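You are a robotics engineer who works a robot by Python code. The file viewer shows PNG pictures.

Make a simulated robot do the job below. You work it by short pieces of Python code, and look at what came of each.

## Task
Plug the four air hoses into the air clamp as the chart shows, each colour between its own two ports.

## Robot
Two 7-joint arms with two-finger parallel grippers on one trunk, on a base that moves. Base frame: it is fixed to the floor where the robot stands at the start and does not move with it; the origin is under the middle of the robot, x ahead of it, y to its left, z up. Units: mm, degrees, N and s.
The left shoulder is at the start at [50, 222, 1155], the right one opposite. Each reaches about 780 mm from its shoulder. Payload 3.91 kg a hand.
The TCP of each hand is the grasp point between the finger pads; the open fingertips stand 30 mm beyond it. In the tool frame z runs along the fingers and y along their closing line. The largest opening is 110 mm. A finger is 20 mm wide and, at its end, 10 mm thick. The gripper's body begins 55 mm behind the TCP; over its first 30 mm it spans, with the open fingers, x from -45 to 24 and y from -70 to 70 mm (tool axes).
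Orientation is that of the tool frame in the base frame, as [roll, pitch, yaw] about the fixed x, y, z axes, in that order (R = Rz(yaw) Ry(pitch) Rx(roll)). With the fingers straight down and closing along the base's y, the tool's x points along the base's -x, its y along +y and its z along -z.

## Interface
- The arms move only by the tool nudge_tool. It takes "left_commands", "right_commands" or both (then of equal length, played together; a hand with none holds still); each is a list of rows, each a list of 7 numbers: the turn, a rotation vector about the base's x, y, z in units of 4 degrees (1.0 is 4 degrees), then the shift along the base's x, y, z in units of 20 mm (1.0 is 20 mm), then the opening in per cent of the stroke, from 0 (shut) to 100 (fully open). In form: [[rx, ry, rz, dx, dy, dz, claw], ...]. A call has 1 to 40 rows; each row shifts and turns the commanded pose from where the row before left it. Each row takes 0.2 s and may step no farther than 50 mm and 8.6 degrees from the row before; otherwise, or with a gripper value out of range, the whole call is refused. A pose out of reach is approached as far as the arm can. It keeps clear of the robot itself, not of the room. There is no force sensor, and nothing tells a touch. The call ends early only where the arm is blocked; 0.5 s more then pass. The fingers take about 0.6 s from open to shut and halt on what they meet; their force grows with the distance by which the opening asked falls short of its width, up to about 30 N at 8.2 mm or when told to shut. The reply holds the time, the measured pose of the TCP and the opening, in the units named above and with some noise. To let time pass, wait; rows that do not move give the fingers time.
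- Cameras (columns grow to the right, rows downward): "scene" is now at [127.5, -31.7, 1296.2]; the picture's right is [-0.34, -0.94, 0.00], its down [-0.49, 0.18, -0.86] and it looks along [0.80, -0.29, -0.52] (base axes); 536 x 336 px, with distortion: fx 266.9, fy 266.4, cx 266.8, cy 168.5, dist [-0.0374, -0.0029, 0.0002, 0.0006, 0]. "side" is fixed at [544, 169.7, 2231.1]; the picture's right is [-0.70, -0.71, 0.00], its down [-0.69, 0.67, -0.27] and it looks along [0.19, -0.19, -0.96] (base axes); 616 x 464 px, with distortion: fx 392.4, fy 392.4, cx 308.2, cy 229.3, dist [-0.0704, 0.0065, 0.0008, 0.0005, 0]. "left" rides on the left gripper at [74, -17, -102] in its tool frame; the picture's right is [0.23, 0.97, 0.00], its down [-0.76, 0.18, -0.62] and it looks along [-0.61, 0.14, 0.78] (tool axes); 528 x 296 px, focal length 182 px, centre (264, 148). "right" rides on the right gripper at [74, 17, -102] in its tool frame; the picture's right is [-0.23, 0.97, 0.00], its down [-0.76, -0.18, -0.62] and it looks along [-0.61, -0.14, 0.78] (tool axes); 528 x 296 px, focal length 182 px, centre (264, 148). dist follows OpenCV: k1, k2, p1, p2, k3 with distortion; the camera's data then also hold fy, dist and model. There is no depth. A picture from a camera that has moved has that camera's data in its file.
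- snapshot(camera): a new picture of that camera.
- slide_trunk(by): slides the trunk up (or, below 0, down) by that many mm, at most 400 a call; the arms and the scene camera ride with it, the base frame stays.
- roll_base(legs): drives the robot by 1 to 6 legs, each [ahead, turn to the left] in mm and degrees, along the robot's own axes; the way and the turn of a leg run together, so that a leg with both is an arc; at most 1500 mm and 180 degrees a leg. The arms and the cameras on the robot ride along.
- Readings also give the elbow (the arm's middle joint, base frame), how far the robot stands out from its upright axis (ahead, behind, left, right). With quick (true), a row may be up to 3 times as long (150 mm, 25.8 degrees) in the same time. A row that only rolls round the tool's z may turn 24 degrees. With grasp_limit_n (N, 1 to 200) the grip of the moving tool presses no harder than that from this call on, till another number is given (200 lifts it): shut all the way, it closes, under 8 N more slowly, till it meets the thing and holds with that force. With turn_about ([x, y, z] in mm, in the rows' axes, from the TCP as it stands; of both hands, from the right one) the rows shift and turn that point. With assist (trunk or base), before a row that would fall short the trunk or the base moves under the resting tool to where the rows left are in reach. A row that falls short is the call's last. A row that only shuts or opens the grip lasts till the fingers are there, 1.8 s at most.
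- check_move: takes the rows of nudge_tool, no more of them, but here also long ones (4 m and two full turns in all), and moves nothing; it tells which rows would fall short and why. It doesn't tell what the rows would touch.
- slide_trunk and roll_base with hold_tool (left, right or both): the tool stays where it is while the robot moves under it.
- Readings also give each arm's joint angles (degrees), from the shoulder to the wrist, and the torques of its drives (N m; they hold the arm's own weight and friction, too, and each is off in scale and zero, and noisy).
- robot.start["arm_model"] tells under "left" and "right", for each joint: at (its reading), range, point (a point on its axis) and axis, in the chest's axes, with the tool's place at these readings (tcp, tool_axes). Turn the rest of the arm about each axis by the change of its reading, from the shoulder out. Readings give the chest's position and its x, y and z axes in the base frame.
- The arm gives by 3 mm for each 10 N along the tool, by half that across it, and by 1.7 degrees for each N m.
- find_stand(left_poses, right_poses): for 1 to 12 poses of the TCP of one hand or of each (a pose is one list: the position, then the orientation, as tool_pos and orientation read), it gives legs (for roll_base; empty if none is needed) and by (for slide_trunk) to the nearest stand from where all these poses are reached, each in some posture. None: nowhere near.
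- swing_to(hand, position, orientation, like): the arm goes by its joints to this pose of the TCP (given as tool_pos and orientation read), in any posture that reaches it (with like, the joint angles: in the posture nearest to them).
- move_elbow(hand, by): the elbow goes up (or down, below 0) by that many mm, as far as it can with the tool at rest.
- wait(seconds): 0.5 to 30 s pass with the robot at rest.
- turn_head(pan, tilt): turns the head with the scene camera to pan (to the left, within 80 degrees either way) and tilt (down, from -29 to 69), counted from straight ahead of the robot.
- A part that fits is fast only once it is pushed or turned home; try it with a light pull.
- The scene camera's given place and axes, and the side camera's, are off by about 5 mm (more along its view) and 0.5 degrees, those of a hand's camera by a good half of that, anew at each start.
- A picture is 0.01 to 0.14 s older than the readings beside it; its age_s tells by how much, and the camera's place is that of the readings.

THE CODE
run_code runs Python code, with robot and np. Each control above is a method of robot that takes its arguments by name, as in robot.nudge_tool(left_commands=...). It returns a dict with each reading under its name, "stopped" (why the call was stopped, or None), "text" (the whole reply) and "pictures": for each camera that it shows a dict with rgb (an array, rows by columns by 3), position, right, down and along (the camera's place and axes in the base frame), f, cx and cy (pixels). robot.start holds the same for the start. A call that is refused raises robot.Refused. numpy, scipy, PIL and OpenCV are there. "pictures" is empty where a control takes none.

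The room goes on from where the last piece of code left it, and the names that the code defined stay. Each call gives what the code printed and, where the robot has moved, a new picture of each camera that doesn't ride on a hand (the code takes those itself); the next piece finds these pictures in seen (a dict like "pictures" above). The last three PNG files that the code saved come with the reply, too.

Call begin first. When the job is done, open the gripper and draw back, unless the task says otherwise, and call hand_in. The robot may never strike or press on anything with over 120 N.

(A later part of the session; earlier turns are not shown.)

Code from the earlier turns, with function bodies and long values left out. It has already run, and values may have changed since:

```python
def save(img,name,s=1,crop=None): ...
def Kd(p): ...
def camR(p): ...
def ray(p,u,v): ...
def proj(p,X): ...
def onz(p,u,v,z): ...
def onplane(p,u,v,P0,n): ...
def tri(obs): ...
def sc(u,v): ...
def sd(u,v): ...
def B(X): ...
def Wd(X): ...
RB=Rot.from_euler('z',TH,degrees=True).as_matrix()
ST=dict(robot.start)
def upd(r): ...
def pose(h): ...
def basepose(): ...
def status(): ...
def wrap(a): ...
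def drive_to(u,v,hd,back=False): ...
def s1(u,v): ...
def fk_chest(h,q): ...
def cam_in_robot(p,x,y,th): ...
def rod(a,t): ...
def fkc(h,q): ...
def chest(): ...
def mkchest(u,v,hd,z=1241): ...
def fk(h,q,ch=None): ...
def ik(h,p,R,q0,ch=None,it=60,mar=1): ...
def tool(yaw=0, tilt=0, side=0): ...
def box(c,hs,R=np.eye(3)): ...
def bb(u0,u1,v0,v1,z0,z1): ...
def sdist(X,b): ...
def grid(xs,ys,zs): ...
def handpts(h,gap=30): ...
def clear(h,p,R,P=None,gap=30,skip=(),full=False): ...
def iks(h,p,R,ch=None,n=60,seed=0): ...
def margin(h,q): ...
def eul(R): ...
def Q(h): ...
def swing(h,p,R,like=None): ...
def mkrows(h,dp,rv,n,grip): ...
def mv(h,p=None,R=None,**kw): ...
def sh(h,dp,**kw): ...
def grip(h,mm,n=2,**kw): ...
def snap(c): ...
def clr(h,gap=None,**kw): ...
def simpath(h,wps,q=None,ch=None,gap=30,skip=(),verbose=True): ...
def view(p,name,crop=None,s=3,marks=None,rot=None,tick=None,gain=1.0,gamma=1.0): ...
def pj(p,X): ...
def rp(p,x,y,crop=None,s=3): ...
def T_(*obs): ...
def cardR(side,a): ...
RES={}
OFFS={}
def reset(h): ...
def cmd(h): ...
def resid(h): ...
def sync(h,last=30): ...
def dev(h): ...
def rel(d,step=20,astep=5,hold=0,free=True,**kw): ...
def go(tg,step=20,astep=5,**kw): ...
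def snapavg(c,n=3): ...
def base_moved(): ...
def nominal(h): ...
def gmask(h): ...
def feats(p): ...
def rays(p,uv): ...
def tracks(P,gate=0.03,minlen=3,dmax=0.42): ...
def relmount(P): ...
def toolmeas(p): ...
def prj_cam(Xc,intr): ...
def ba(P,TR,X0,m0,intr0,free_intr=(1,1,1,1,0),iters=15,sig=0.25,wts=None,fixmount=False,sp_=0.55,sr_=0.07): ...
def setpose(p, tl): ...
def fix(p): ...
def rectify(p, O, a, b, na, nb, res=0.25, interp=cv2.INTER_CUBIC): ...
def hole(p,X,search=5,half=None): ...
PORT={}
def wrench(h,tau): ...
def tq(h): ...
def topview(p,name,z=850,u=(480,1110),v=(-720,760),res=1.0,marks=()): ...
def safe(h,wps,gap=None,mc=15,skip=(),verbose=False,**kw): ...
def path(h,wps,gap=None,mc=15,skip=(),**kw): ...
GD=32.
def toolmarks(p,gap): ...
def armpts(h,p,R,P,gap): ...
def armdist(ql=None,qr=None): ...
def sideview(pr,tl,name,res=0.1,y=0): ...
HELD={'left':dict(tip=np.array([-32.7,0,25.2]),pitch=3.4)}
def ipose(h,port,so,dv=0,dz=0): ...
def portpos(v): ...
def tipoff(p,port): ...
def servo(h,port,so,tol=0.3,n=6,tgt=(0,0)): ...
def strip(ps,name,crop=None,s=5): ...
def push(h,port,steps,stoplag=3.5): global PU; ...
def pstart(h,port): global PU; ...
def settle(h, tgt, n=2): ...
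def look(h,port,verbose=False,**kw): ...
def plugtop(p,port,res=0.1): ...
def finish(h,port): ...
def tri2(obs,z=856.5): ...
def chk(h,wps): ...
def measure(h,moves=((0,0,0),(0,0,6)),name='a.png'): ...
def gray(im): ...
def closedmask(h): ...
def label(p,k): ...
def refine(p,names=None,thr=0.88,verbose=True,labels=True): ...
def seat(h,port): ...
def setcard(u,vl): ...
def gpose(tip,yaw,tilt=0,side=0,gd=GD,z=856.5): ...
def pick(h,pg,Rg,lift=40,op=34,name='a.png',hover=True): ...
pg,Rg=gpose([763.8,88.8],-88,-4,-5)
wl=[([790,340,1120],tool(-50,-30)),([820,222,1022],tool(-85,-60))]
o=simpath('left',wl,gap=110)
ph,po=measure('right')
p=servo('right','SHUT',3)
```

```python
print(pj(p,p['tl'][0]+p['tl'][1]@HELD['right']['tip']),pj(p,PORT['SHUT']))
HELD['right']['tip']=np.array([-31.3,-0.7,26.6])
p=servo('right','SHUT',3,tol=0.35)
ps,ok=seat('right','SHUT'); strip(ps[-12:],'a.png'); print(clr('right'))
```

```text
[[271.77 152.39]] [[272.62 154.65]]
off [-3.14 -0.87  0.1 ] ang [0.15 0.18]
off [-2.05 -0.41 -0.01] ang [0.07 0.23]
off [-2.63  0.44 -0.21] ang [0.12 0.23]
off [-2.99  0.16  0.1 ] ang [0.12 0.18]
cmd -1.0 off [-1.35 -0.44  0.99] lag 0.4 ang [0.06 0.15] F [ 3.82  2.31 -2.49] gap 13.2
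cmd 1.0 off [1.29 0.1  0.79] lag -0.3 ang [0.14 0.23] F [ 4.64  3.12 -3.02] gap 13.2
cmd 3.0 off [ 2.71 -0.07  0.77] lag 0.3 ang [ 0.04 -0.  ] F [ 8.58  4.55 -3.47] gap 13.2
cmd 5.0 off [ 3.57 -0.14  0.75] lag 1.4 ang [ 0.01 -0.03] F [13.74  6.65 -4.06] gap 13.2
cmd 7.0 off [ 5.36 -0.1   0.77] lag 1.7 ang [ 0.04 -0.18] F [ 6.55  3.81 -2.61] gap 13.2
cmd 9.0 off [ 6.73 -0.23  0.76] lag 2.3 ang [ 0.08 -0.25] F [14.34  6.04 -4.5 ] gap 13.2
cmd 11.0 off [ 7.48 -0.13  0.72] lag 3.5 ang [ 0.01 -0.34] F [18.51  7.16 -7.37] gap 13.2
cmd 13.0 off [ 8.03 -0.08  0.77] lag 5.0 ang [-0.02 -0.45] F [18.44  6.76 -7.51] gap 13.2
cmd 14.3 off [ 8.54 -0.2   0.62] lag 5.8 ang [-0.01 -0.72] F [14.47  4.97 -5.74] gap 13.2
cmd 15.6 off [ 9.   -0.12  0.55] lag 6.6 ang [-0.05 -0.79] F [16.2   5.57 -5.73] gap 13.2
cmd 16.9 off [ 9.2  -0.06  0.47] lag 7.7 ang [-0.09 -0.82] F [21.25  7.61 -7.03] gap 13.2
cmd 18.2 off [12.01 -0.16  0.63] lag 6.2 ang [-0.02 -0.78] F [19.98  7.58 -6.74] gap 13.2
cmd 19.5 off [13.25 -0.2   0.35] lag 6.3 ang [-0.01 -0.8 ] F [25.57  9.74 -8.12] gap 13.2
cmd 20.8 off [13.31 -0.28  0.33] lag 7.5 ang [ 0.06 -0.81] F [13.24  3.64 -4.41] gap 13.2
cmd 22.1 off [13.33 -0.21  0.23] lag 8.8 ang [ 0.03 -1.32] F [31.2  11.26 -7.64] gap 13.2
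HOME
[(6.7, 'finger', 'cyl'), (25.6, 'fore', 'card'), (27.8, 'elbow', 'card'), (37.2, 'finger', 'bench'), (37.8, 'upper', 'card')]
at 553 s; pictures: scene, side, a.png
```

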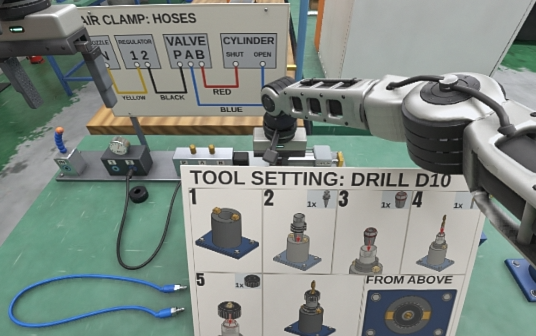

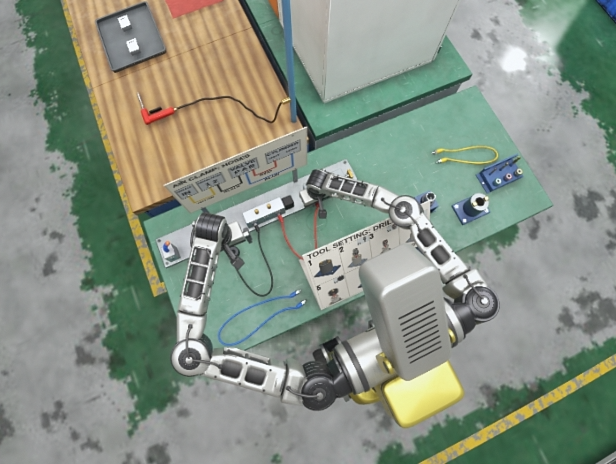

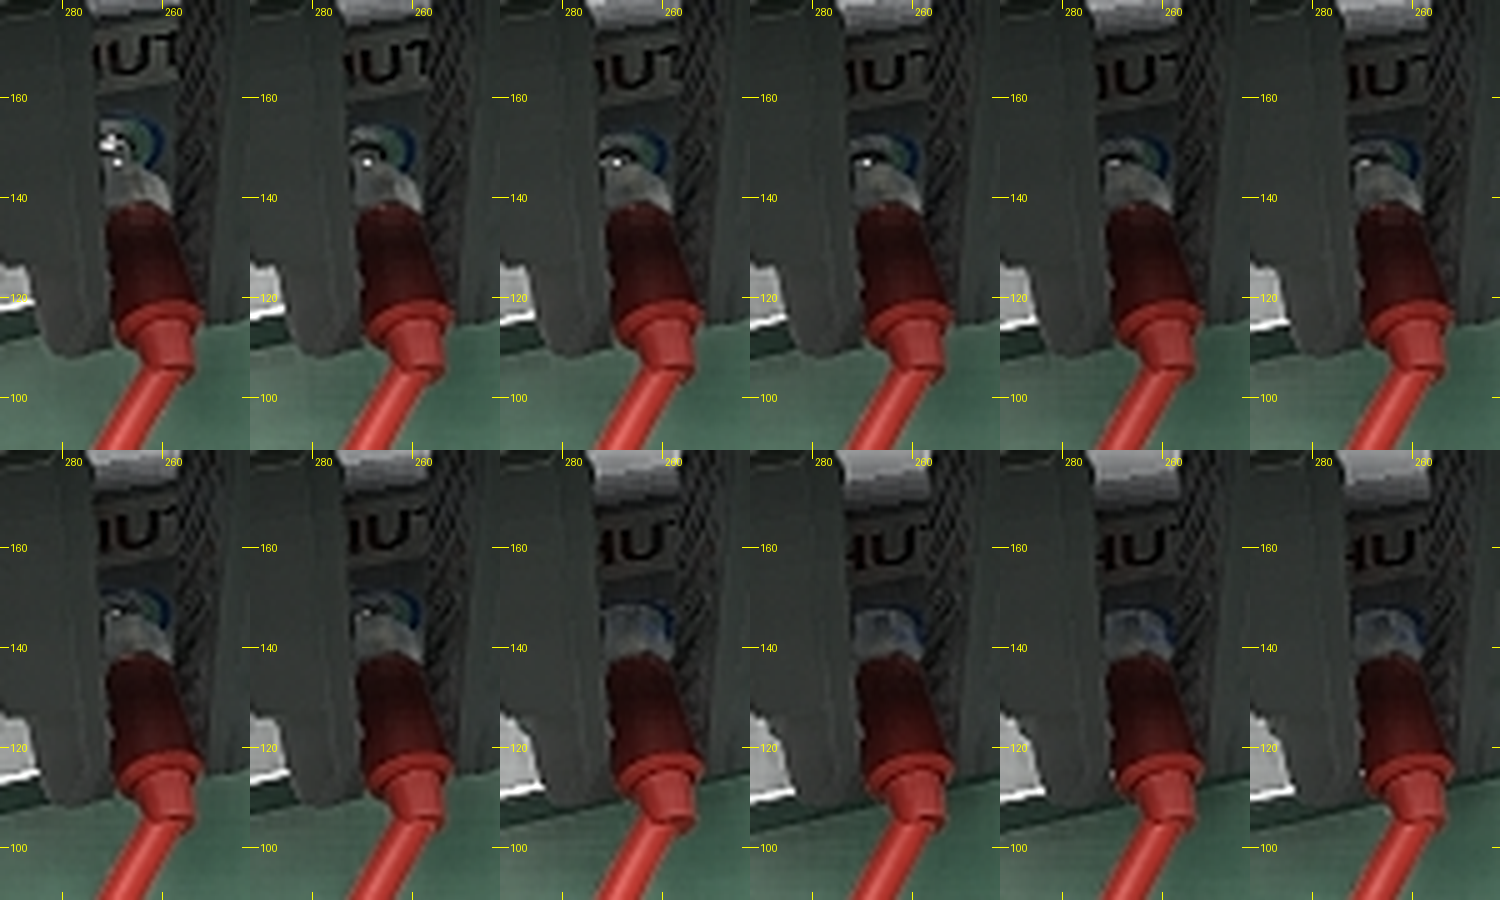

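```python
finish('right','SHUT')
path('right',[([820,110,1060],tool(0,0))],mc=15); grip('right',110)
path('right',[([800,0,1120],tool(60,0)),([780,-40,1100],tool(100,-5))],mc=20,hold=1)
pr=fix(snapavg('right')); view(pr,'b.png',rot=True)
path('right',[([790,-180,1150],tool(88,-25))],mc=20)
path('left',[([660,470,1130],tool(-20,0)),([600,420,1000],tool(-40,-5))],mc=20,hold=1); va=fix(snapavg('left'))
path('left',[([585,365,950],tool(-80,-8))],mc=20,hold=1); vb=fix(snapavg('left')); sync('left')
ims=[np.array(topview(p,None,z=856.5,u=(530,640),v=(260,400),res=0.18)) for p in (va,vb)]
save(np.hstack(ims),'a.png'); print(Q('left'),clr('left'))
```

```text
cmd 17.7 off [13.35 -0.23  0.24] lag 4.4 ang [ 0.06 -0.81] F [ 7.96  1.83 -3.49] gap 13.2
cmd 13.3 off [13.2  -0.22  0.56] lag 0.1 ang [ 0.05 -0.21] F [ 0.59  1.57 -2.97] gap 13.2
cmd 10.9 off [13.22 -0.22  0.38] lag -2.3 ang [-0.09  0.06] F [ 2.53  4.52 -1.89] gap 13.2
cmd 8.7 off [13.09 -0.27  0.64] lag -4.4 ang [-0.01  0.55] F [-11.35  -1.02   1.53] gap 13.2
cmd 13.1 off [12.97 -0.1   0.68] lag 0.1 ang [-0.04  0.07] F [ 8.74  7.77 -3.95] gap 13.2
[  85.7   67.2 -110.6  135.1   72.4  -66.3  -10.6] [(60.6, 'body', 'card'), (65.4, 'finger', 'bench'), (74.6, 'finger', 'card'), (89.7, 'j7', 'card'), (96.1, 'wrist', 'card')]
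at 576 s; pictures: scene, side, b.png, a.png
```

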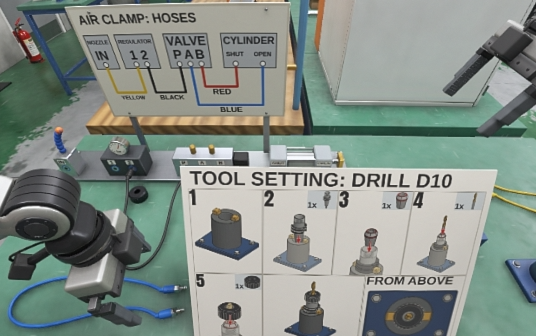

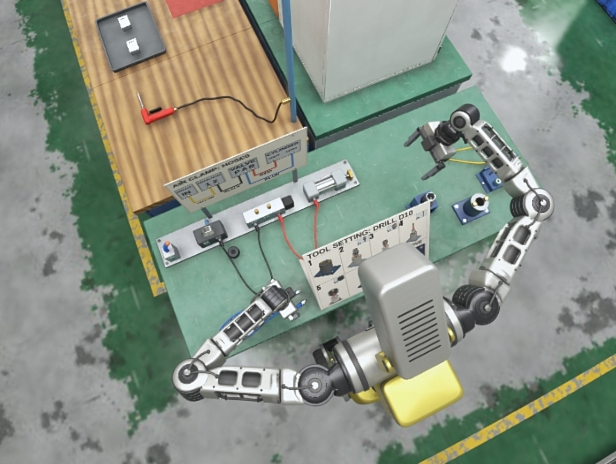

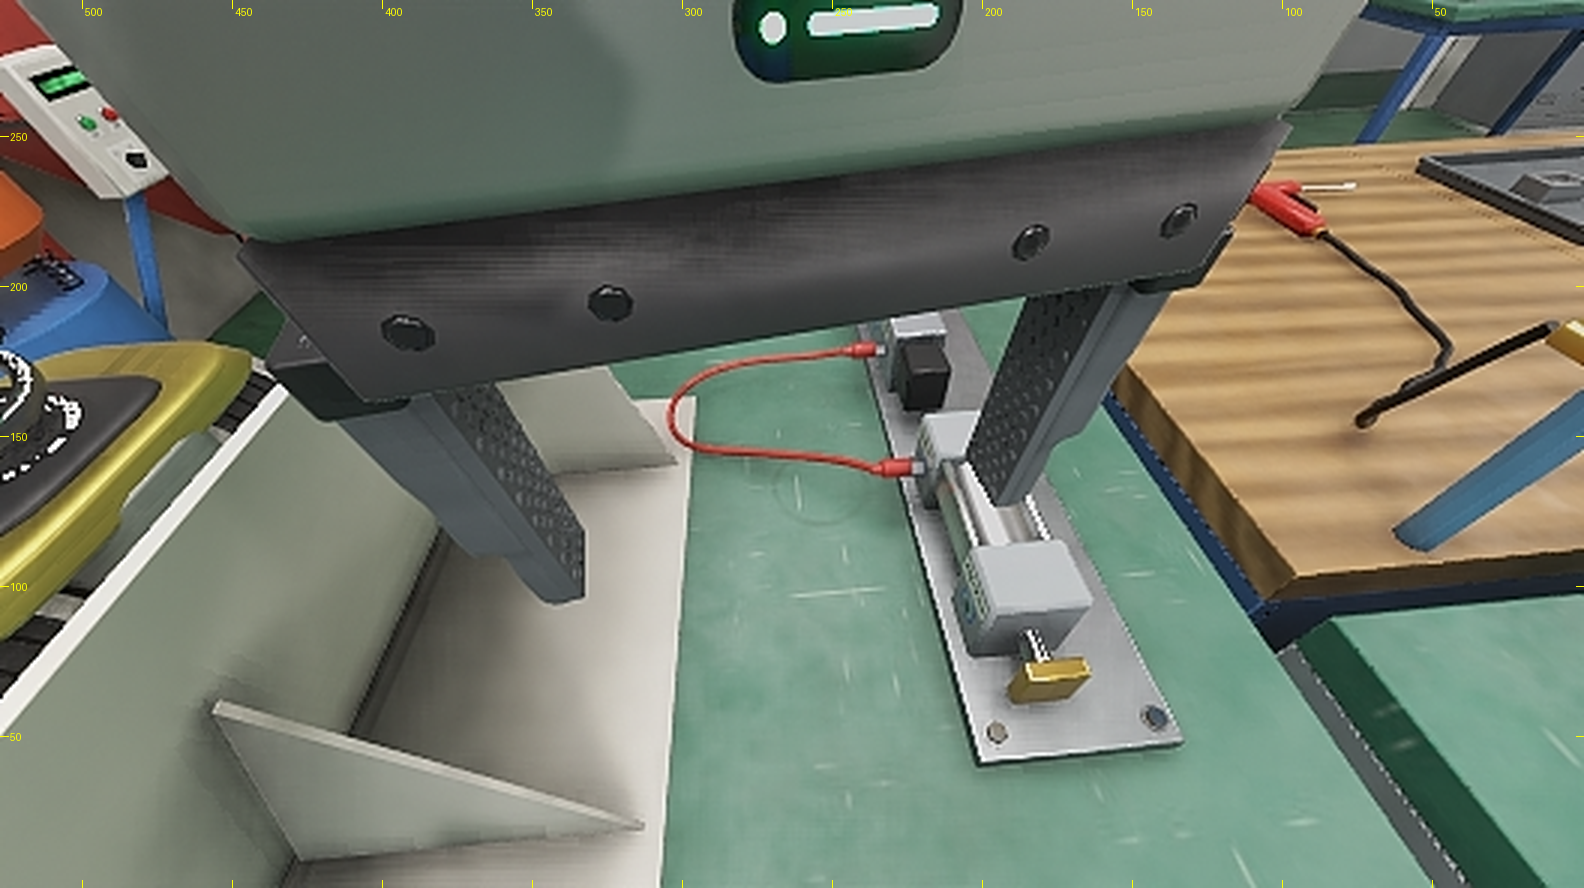

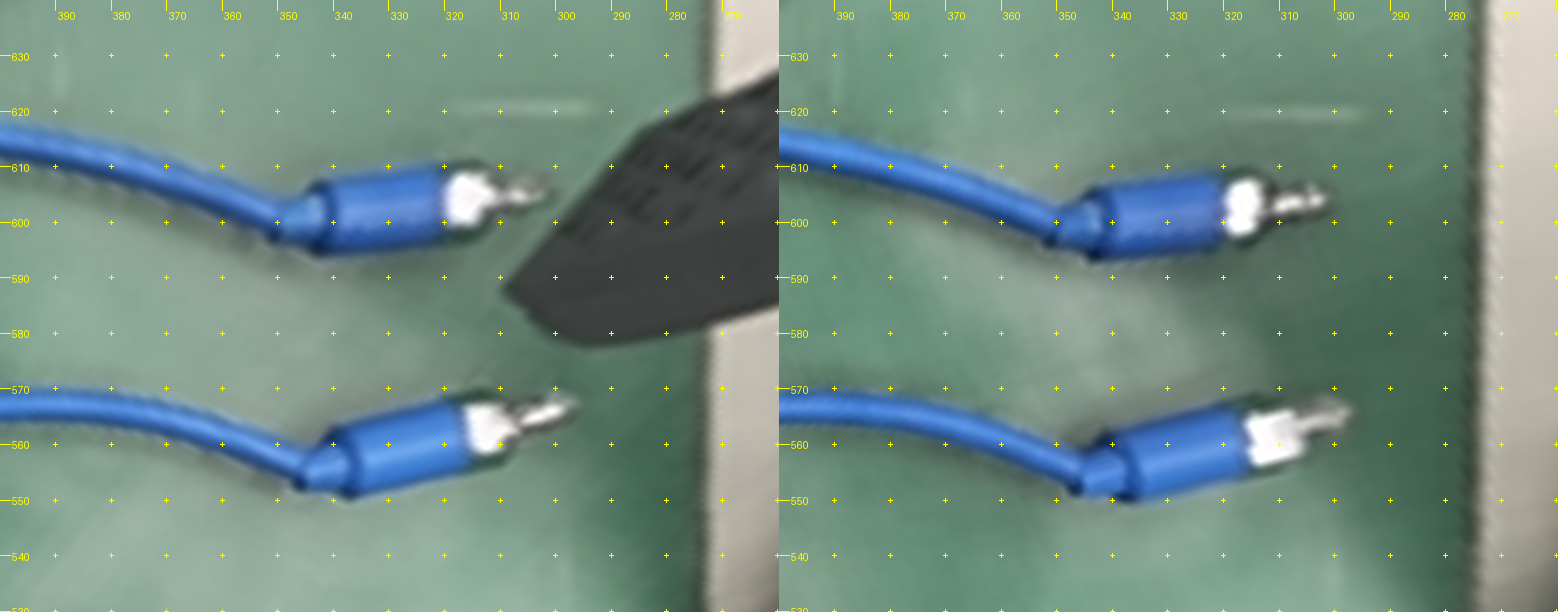

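```python
setcard(513,270)
pg,Rg=gpose([604.5,301],-84,-8)
simpath('left',[(pg+[0,0,50],Rg),(pg,Rg)],gap=34,skip=('bench',))
pick('left',pg,Rg)
```

```text
left [600.79 336.34 931.65] ok True margin 11.0 (27.6, 'body', 'card') [  83.57   58.41 -110.68  130.65   71.06  -64.9    -9.3 ]
left [600.79 336.34 881.65] ok True margin 15.0 (24.2, 'body', 'card') [  77.23   55.42 -113.78  125.15   63.86  -59.41   -8.46]
settle [0.48 0.33 0.1 ]
settle [-0.85  1.83  0.43]
[(3.7, 'finger', 'bench'), (23.0, 'body', 'card'), (46.0, 'j7', 'card')]
[601.44 336.43 881.75] [600.79 336.34 881.65]
gap 13.0
gap 13.0
at 584 s; pictures: scene, side, a.png
```

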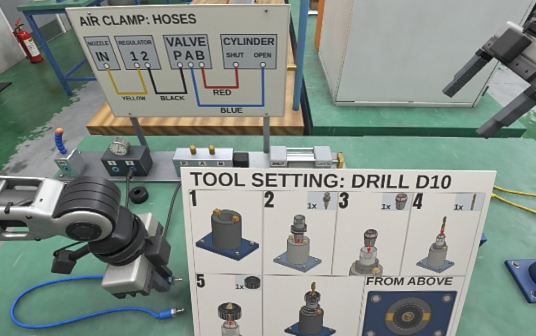

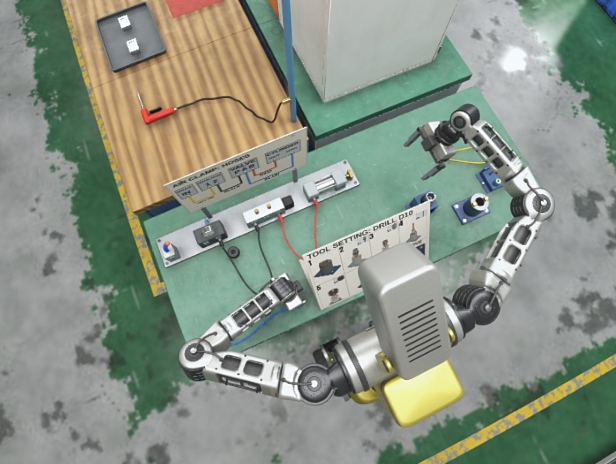

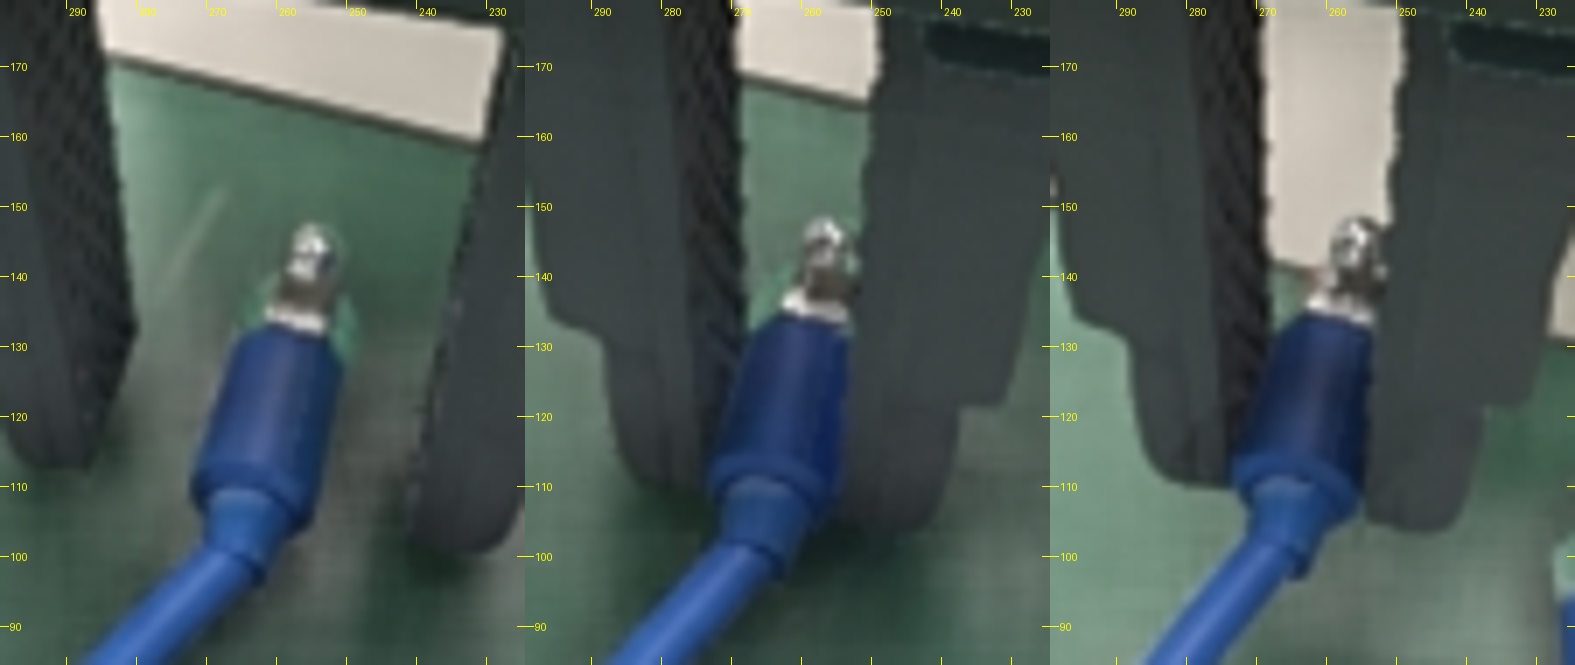

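```python
upd(robot.turn_head(pan=30,tilt=38))
ims=[]
for w in (([650,390,1000],tool(-50,-8)),([700,420,1150],tool(0,-15)),([700,420,1350],tool(0,-45)),([700,410,1500],tool(0,-65)),([700,400,1630],tool(0,-75))):
    path('left',[w],step=10,mc=20); ims.append(snap('scene')['rgb'])
upd(robot.wait(seconds=3)); ims.append(snap('scene')['rgb']); status()
save(np.vstack([np.hstack(ims[:3]),np.hstack(ims[3:])]),'a.png')
```

```text
t 607.2 base [296.89 155.16   0.6 ] chest [ 295.96  151.3  1240.5 ] trunk [-482.0, 0.0] out [560.0, 293.0, 471.0, 533.0]
left [ 702.92  397.68 1629.4 ] x [-0.255, 0.0, -0.967] z [0.967, 0.004, -0.255] gap 12.9 elb [ 467.45  557.5  1441.4 ] q [146.3, 40.5, -71.3, 80.7, 75.4, -93.3, 37.2]
right [ 790.71 -178.34 1149.2 ] x [-0.033, -0.908, -0.418] z [0.014, 0.418, -0.909] gap 110.1 elb [ 508.39 -319.5  1280.6 ] q [105.0, 61.2, -96.5, 76.7, 118.7, -90.0, -70.0]
at 607 s; pictures: scene, side, a.png
```

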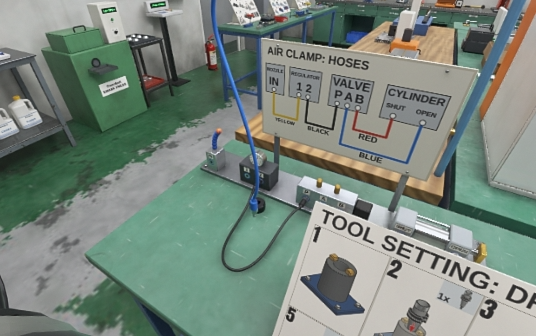

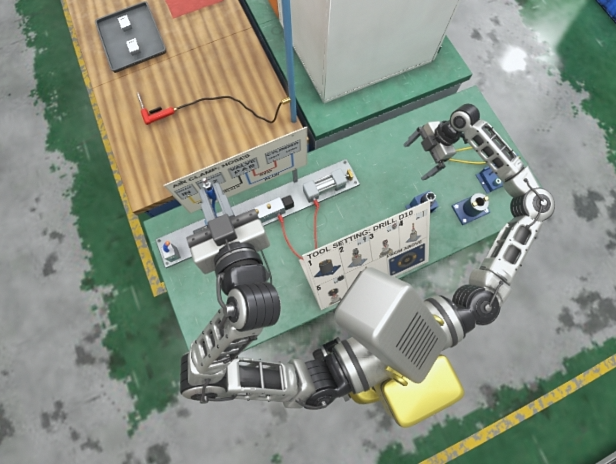

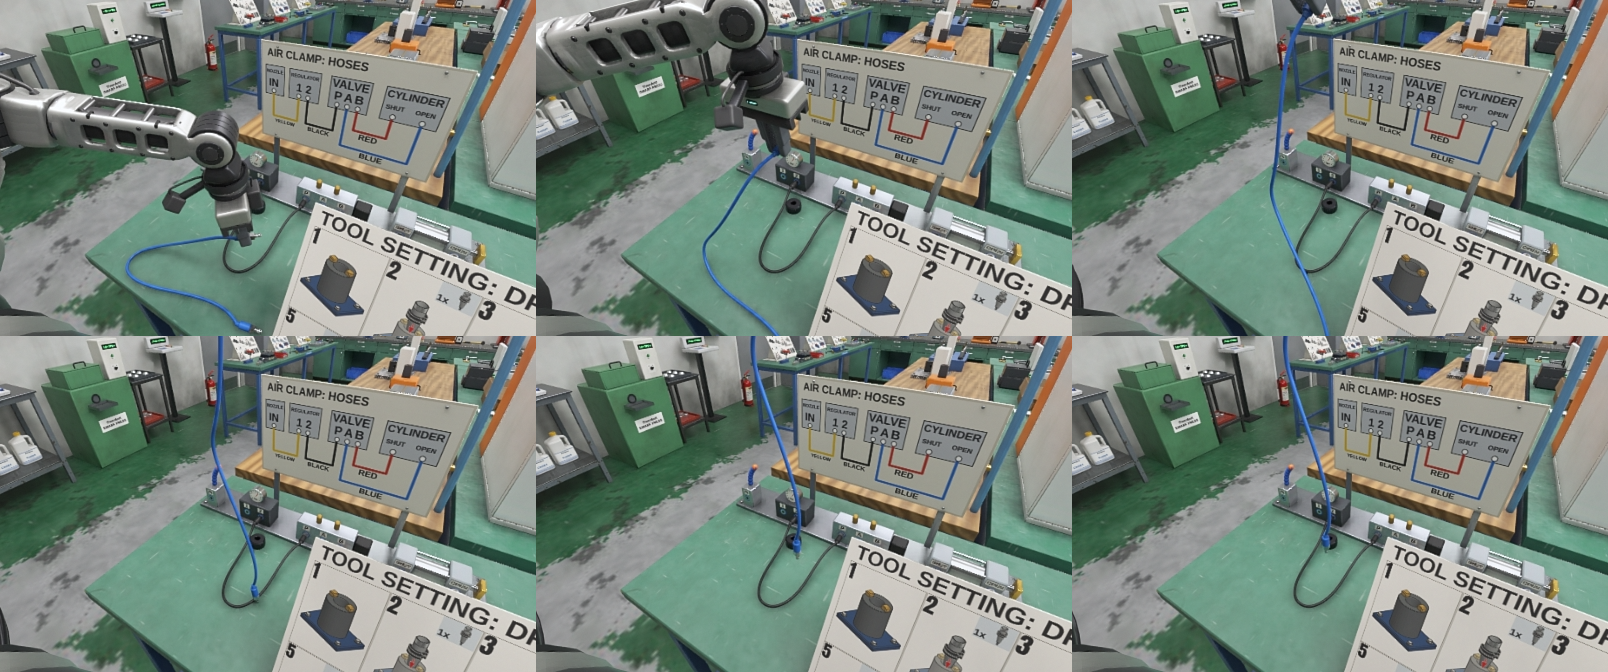

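```python
sa=snap('scene'); pr=fix(snap('right'))
print(B(onplane(sa,254,215,Wd([700,0,0]),RB[:,0])))
upd(robot.turn_head(pan=-5,tilt=40))
path('right',[([760,-330,1160],tool(75,-35))],mc=25)
wl=[([800,380,1600],tool(-10,-75)),([805,150,1580],tool(-35,-75)),([800,-30,1550],tool(-55,-75))]
o=simpath('left',wl,gap=13); print([armdist(ql=x[3]) for x in o])
path('left',wl,step=6); upd(robot.wait(seconds=5))
p=fix(snap('right')); view(p,'a.png',rot=True)
```

```text
[700.   399.35 983.21]
left [ 800.  380. 1600.] ok True margin 24.4 (306.4, 'upper', 'card') [134.85  38.33 -70.99  72.99  77.07 -77.46  27.77]
left [ 805.  150. 1580.] ok True margin 35.6 (259.7, 'finger', 'pole') [129.07  16.31 -67.36  66.35  83.24 -64.74  27.26]
left [ 800.  -30. 1550.] ok True margin 13.1 (249.6, 'upper', 'card') [125.27  -9.9  -61.73  40.86  91.63 -54.23   7.36]
[np.float64(344.3986356899058), np.float64(344.3986356899058), np.float64(332.8314043588233)]
at 635 s; pictures: scene, side, a.png
```

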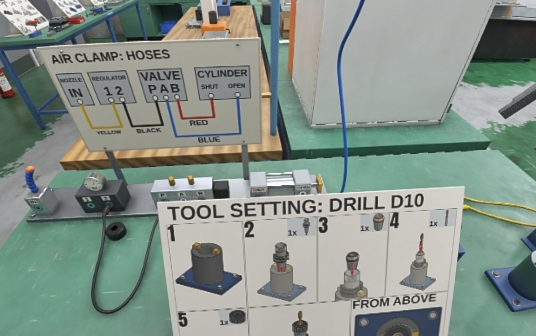

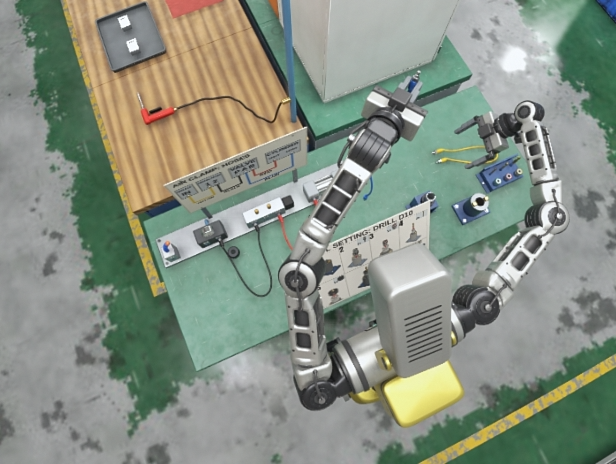

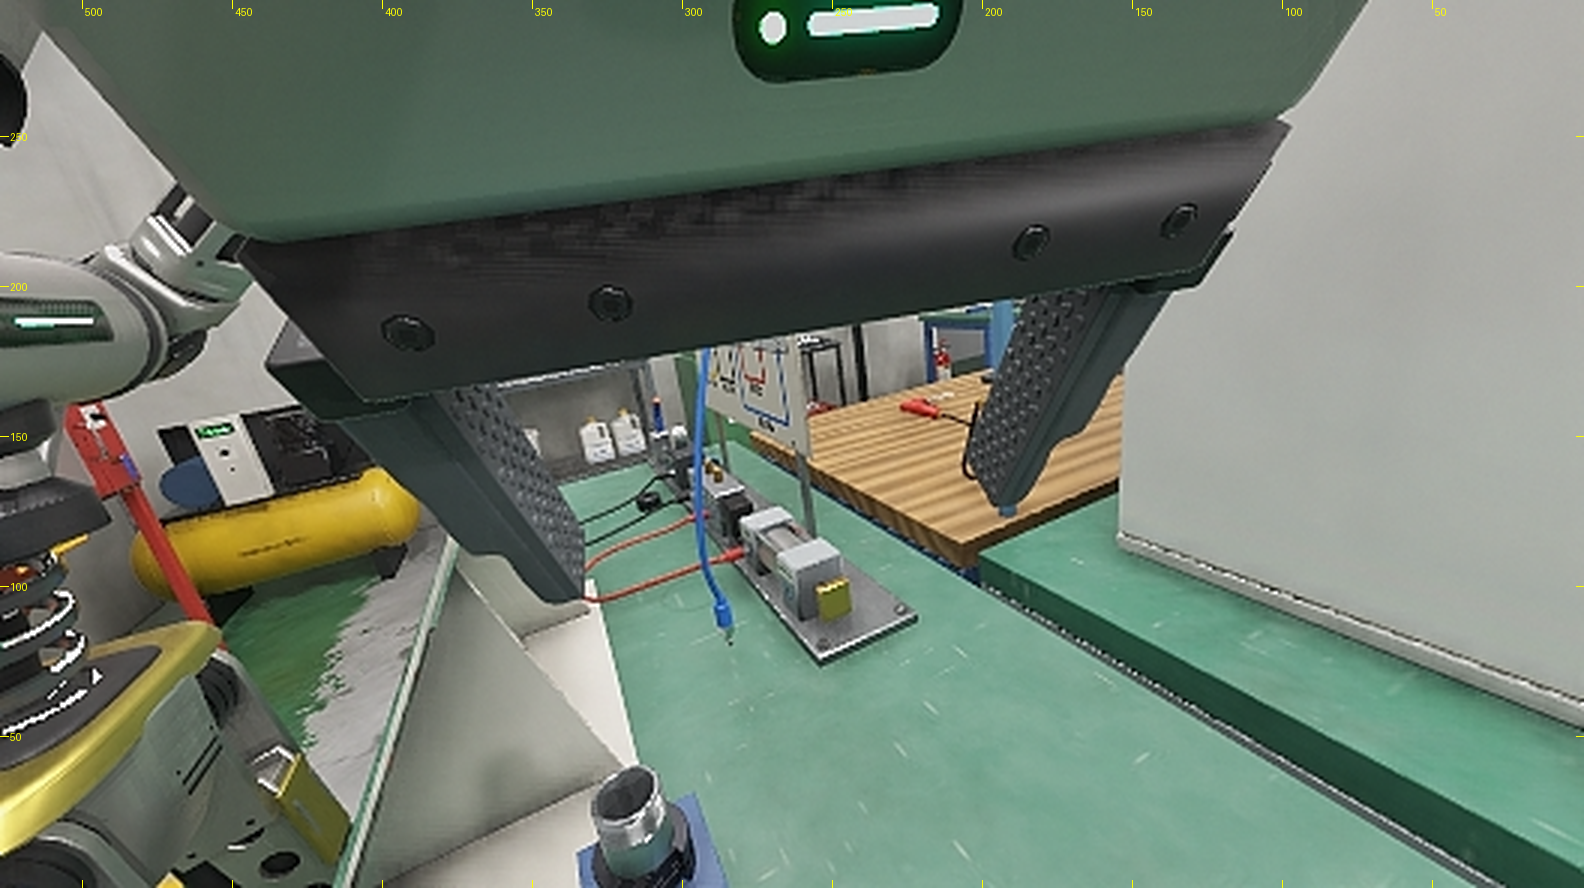

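```python
ims=[]
for w in (([800,-35,1490],tool(-55,-72)),([790,40,1450],tool(-45,-65)),([785,170,1370],tool(-30,-50)),([795,270,1230],tool(-15,-30)),([812,315,1110],tool(0,-12)),([820,330,1030],tool(-3,-8))):
    path('left',[w],step=7,mc=20); upd(robot.wait(seconds=0.5)); p=fix(snap('right')); ims.append(np.array(view(p,None,(230,40,350,180),s=4,rot=True))); print(clr('left')[:2],armdist())
save(np.vstack([np.hstack(ims[:3]),np.hstack(ims[3:])]),'a.png')
```

```text
[(229.0, 'elbow', 'card'), (229.9, 'upper', 'card')] 338.41769516398296
[(248.9, 'upper', 'card'), (254.5, 'elbow', 'card')] 344.3986356899058
[(196.4, 'finger', 'hchart'), (240.4, 'cam', 'card')] 344.3986356899058
OFF left [ 4.35 -3.81 -1.2  -0.44 -0.18 -0.01] t: 652.9
left_tool_pos: [842.1, -26.2, 1228.8]
left_orientation: [-179.6, 30.3, 145.0]
left_finger_gap: 12.9
left_joint angles: [109.9, 36.6, -86.2, 101.0, 85.9, -82.2, 50.3]
left_joint torques: [10.9, -0.11, 5.6, -1.57, -0.4, 0.4, -0.06]
left_elbow: [724.7, 306.9, 1326.8]
right_tool_pos: [599.9, -5
Traceback (most recent call last):
  File "code90", line 4, in <module>
    path('left',[w],step=7,mc=20); upd(robot.wait(seconds=0.5)); p=fix(snap('right')); ims.append(np.array(view(p,None,(230,40,350,180),s=4,rot=True))); print(clr('left')[:2],armdist())
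    ~~~~^^^^^^^^^^^^^^^^^^^^^^^^^
  File "code30", line 16, in path
    for w in safe(h,wps,gap,mc,skip): mv(h,*w,**kw)
                                      ~~^^^^^^^^^^^
RuntimeError: not reached
at 653 s; pictures: scene, side
```

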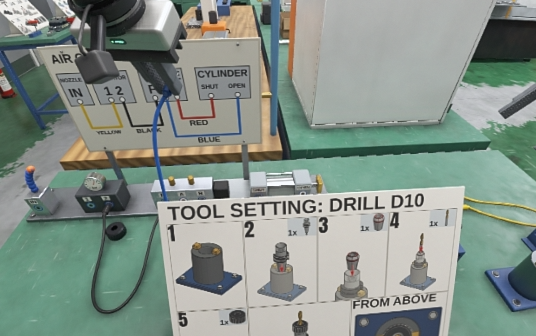

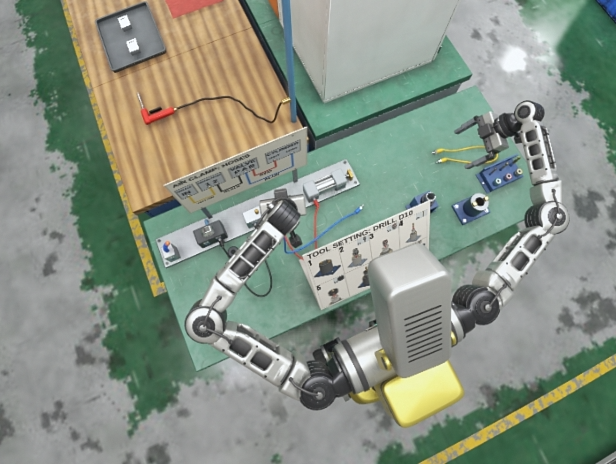

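```python
print(np.array(RES['left'][-14:])[:,:3]-OFFS['left'][:3], dev('left'), clr('left')[:2])
RES['left'].append(resid('left')); sync('left',3)
for w in (([812,315,1110],tool(0,-12)),([820,330,1030],tool(-3,-8))):
    path('left',[w],step=7,mc=20); upd(robot.wait(seconds=0.5)); p=fix(snap('right')); ims.append(np.array(view(p,None,(230,40,350,180),s=4,rot=True))); print(clr('left')[:2],armdist(),dev('left'))
save(np.hstack(ims[-3:]),'a.png')
```

```text
[[ 0.09  0.14 -0.15]
 [ 0.56  0.31  0.35]
 [-0.66 -1.63 -0.04]
 [ 1.87 -0.98 -0.9 ]
 [ 3.55 -1.74  0.1 ]
 [ 2.24 -1.37  0.6 ]
 [ 4.1  -1.34  0.8 ]
 [ 2.82 -2.36 -0.5 ]
 [ 2.65 -2.31 -0.6 ]
 [ 3.06 -3.04 -0.6 ]
 [ 2.69 -2.21 -2.  ]
 [ 3.58 -3.39 -0.3 ]
 [ 2.19 -2.24 -2.1 ]
 [ 2.81 -3.64  1.2 ]] [ 4.35 -3.81 -1.2  -0.44 -0.18 -0.01] [(145.4, 'cam', 'card'), (147.5, 'finger', 'hchart')]
[(78.9, 'cam', 'card'), (120.5, 'body', 'card')] 344.3986356899058 [ 1.89 -1.16 -0.   -0.1   0.27 -0.09]
[(50.8, 'cam', 'card'), (75.2, 'finger', 'sil')] 344.3986356899058 [ 1.52 -0.99 -1.5   0.09  0.2  -0.08]
at 661 s; pictures: scene, side, a.png
```

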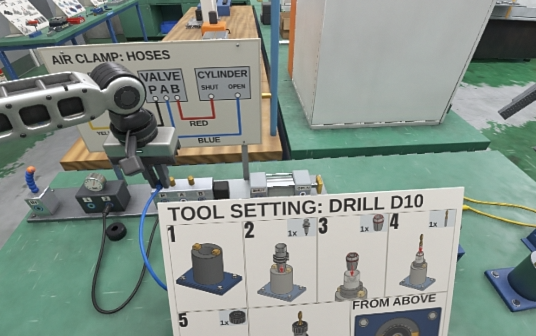

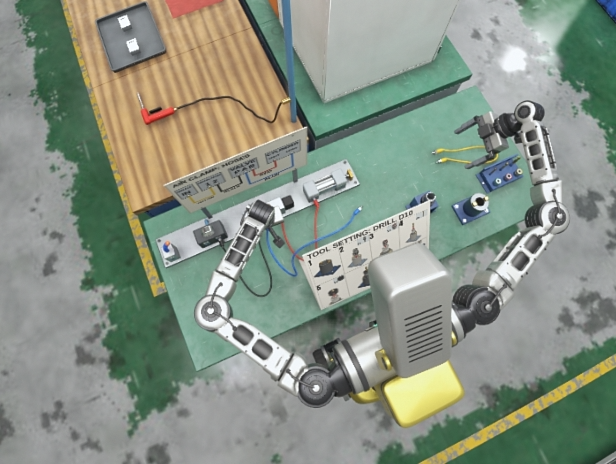

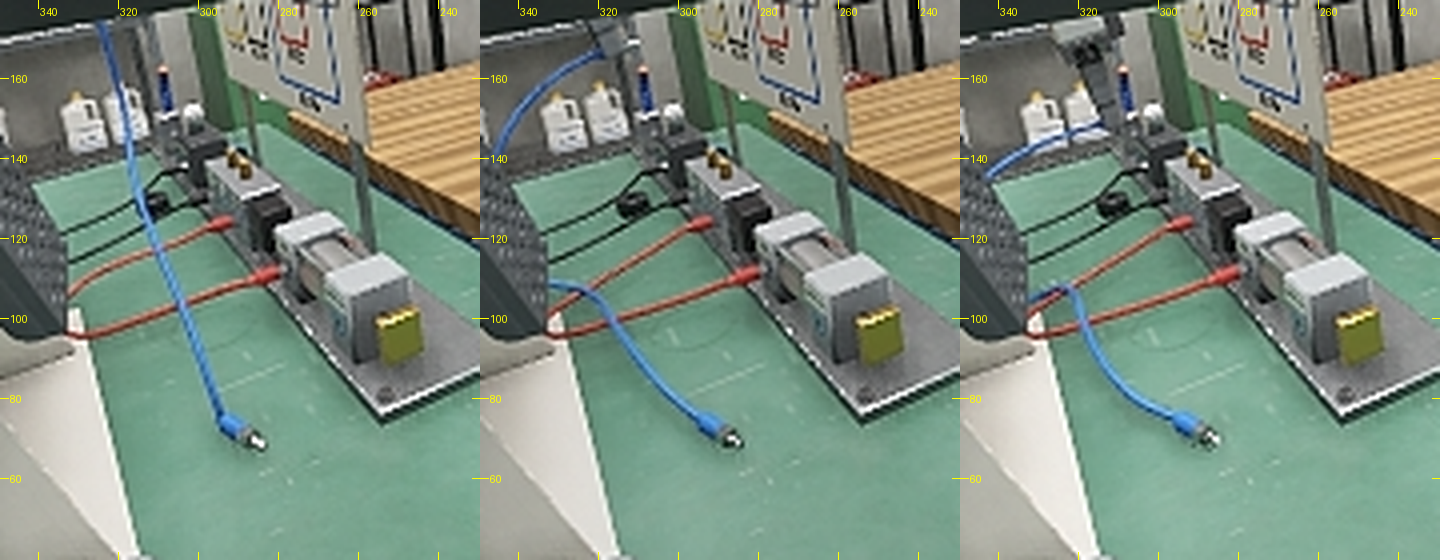

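```python
sync('left',3); sync('right',5)
path('left',[([825,325,1060],tool(-3,-8))],mc=20,step=8)
wr=[([800,-100,1170],tool(75,-40)),([820,120,1110],tool(85,-55)),([822,243,1047],tool(88,-60))]
o=simpath('right',wr,gap=110); print([armdist(qr=x[3]) for x in o])
assert min(armdist(qr=x[3]) for x in o)>12
path('right',wr,hold=1,mc=25,step=12); print(clr('right'))
ph,po=measure('left'); view(ph,'b.png',(225,85,300,180),s=6,rot=True)
```

```text
right [ 800. -100. 1170.] ok True margin 18.9 (62.1, 'finger', 'card') [103.24  62.72 -94.23  87.18 126.65 -72.03 -52.46]
right [ 820.  120. 1110.] ok True margin 32.4 (69.3, 'fore', 'card') [ 88.38  38.09 -91.6   84.74 131.57 -47.47 -55.65]
right [ 822.  243. 1047.] ok True margin 32.6 (14.0, 'elbow', 'card') [ 78.51  18.42 -90.6   70.91 131.38 -39.05 -61.84]
[np.float64(316.4464428059505), np.float64(103.9766210147563), np.float64(36.29189171256981)]
[ 800 -100 1170] (True, 18.90430022376725, (62.1, 'finger', 'card'), array([103.24,  62.72, -94.23,  87.18, 126.65, -72.03, -52.46]))
[ 820  120 1110] (True, 32.432041460965195, (69.3, 'fore', 'card'), array([ 88.38,  38.09, -91.6 ,  84.74, 131.57, -47.47, -55.65]))
[ 822  243 1047] (True, 32.587751806721, (14.0, 'elbow', 'card'), array([ 78.51,  18.42, -90.6 ,  70.91, 131.38, -39.05, -61.84]))
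Traceback (most recent call last):
  File "code92", line 7, in <module>
    path('right',wr,hold=1,mc=25,step=12); print(clr('right'))
    ~~~~^^^^^^^^^^^^^^^^^^^^^^^^^^^^^^^^^
  File "code30", line 16, in path
    for w in safe(h,wps,gap,mc,skip): mv(h,*w,**kw)
             ~~~~^^^^^^^^^^^^^^^^^^^
  File "code30", line 13, in safe
    raise RuntimeError('path not safe')
RuntimeError: path not safe
at 662 s; pictures: scene, side
```

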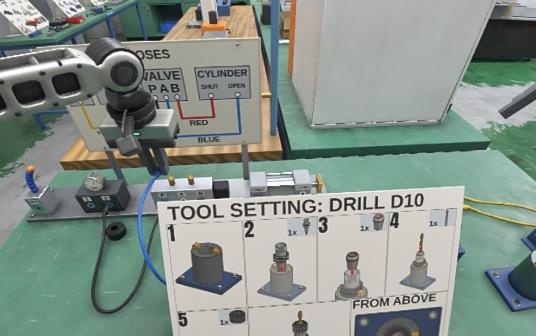

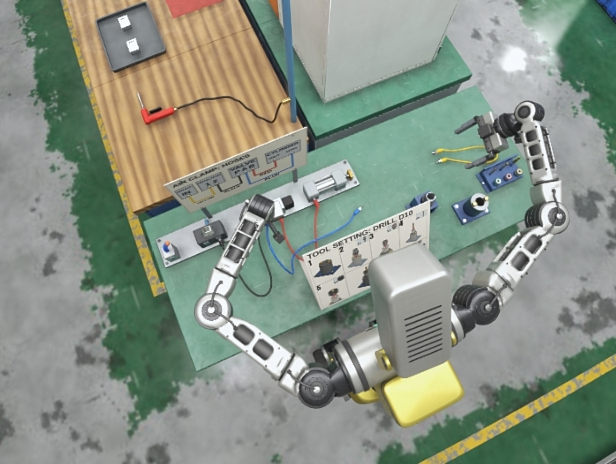

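```python
path('left',[([825,325,1130],tool(-3,-8))],mc=20,step=8)
wr=[([800,-100,1190],tool(75,-40)),([820,120,1160],tool(85,-55)),([822,243,1117],tool(88,-60))]
o=simpath('right',wr,gap=110); assert min(armdist(qr=x[3]) for x in o)>12
path('right',wr,hold=1,mc=25,step=12); print(clr('right'))
ph,po=measure('left'); view(ph,'b.png',(225,85,300,180),s=6,rot=True)
```

```text
right [ 800. -100. 1190.] ok True margin 18.7 (67.0, 'finger', 'card') [105.2   62.   -93.39  85.97 127.12 -74.47 -51.26]
right [ 820.  120. 1160.] ok True margin 31.5 (83.6, 'finger', 'hchart') [ 93.61  38.05 -90.12  84.57 132.46 -51.36 -51.36]
right [ 822.  243. 1117.] ok True margin 31.7 (50.7, 'elbow', 'card') [ 86.43  19.72 -89.88  74.14 131.67 -41.84 -54.13]
[(48.7, 'elbow', 'card'), (58.7, 'upper', 'card'), (60.1, 'fore', 'card'), (79.1, 'finger', 'hchart'), (81.8, 'finger', 'card')]
cam in held frame [  17.01 -210.82   24.22]
cam in held frame [  17.59 -210.61   30.32]
at 677 s; pictures: scene, side, a.png, b.png
```

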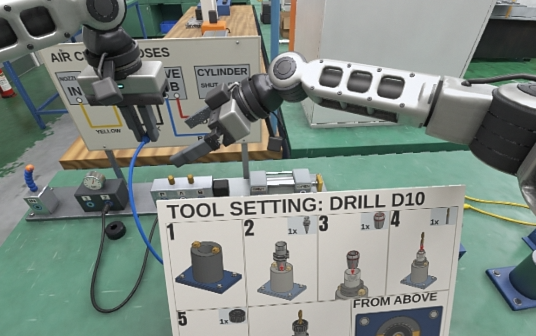

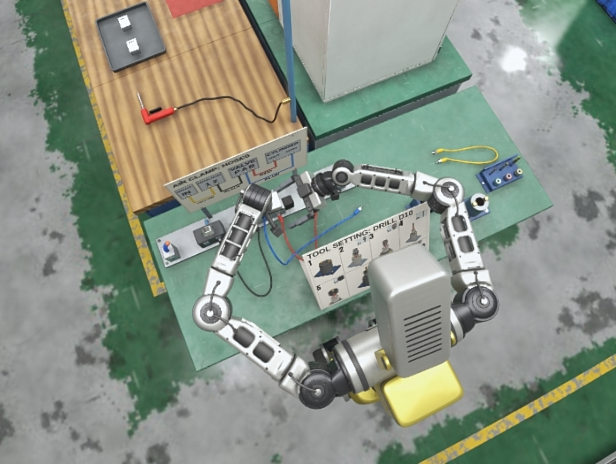

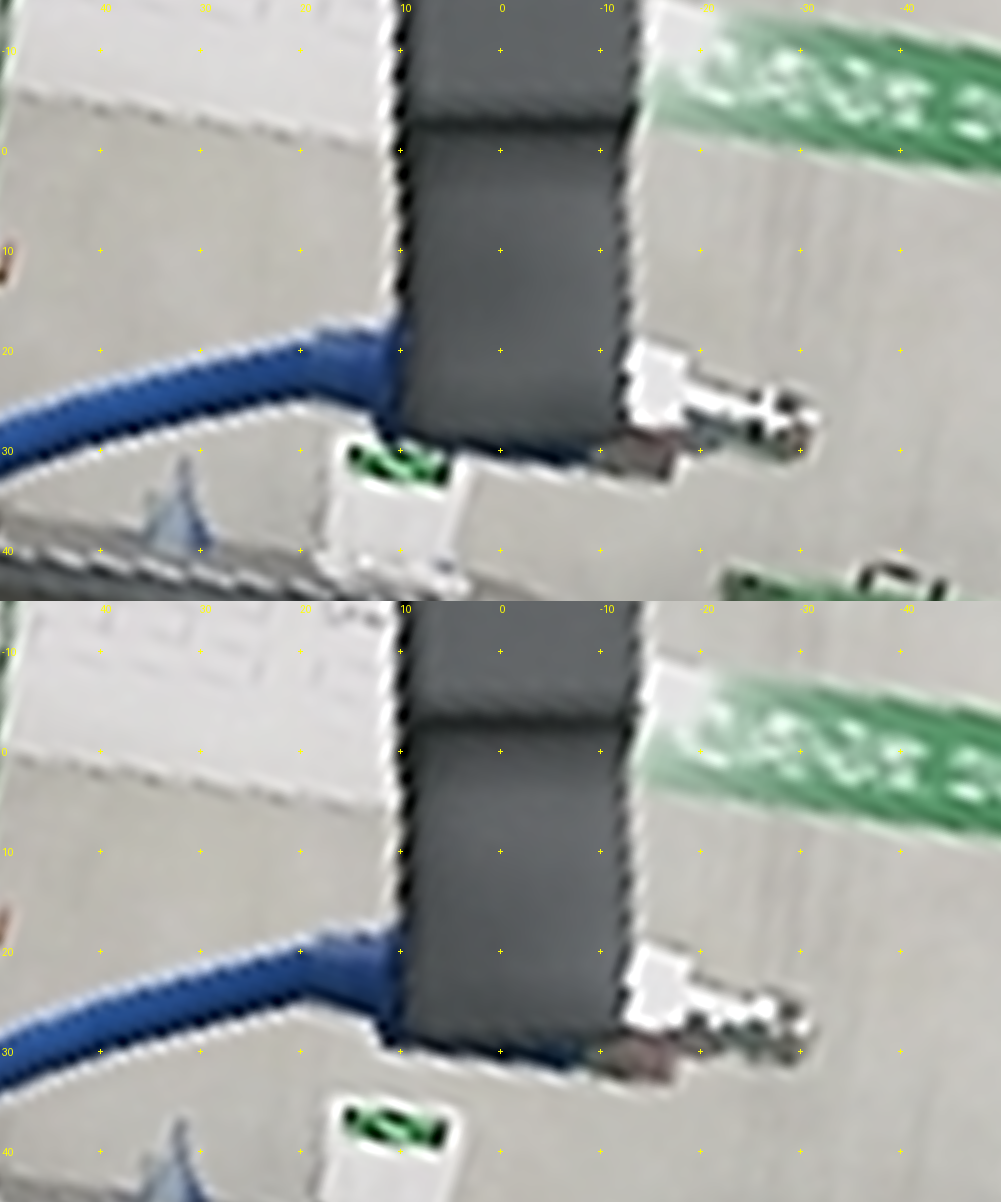

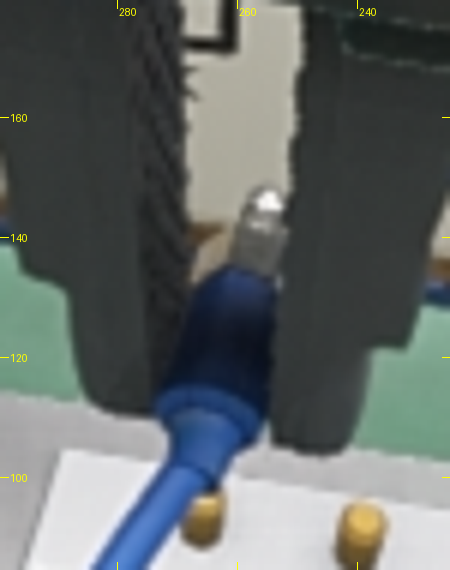

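```python
HELD['left']=dict(tip=np.array([-30.5,0,28.]),pitch=7.7)
path('right',[([820,120,1160],tool(85,-55)),([800,-100,1190],tool(75,-40))],mc=25)
path('left',[([825,316,1000],tool(0,-7.7)),ipose('left','A',16,0,30),ipose('left','A',12)],step=8,mc=15,hold=1)
print(clr('left'),Q('left'))
look('left','A',True)
p=servo('left','A',8); p=servo('left','A',3); look('left','A',True)
view(p,'a.png',(225,95,300,185),s=10,rot=True,marks=[pj(p,PORT['A']),pj(p,p['tl'][0]+p['tl'][1]@HELD['left']['tip'])])
view(p,'b.png',rot=True,s=2); print(pj(p,p['tl'][0]+p['tl'][1]@HELD['left']['tip']))
```

```text
[(30.5, 'body', 'sil'), (31.9, 'finger', 'valve'), (33.2, 'finger', 'bench'), (49.2, 'body', 'valve'), (50.0, 'finger', 'sil')] [  80.7   27.5 -102.6   74.2   80.   -66.7   50.1]
[('1', 0.94, [0.19, 0.12]), ('L1', 0.98, [-0.61, -0.27]), ('L2', 0.97, [-0.66, -0.21]), ('LB', 0.92, [0.18, -0.14])] corr [ 0.43  0.34 -1.22  0.05  0.03 -0.04]
off [-13.14  -0.77  -2.75] ang [ 0.27 -0.06]
off [-8.01 -0.17  0.54] ang [0.3 0. ]
off [-7.8  -0.22  0.35] ang [ 0.28 -0.05]
off [-7.9  -0.33  0.23] ang [ 0.27 -0.05]
off [-7.87 -0.27  0.28] ang [ 0.27 -0.05]
off [-7.87 -0.27  0.28] ang [ 0.27 -0.05]
off [-1.71  0.14  0.08] ang [ 0.3  -0.01]
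off [-2.57 -0.26 -0.06] ang [ 0.28 -0.01]
[('1', 0.93, [0.17, 0.07]), ('L1', 0.98, [-0.51, -0.26]), ('L2', 0.96, [-0.52, -0.16]), ('LB', 0.89, [0.16, -0.07])] corr [ 0.19  0.41 -1.45  0.01  0.03 -0.01]
[[254.44 147.03]]
at 693 s; pictures: scene, side, a.png, b.png
```

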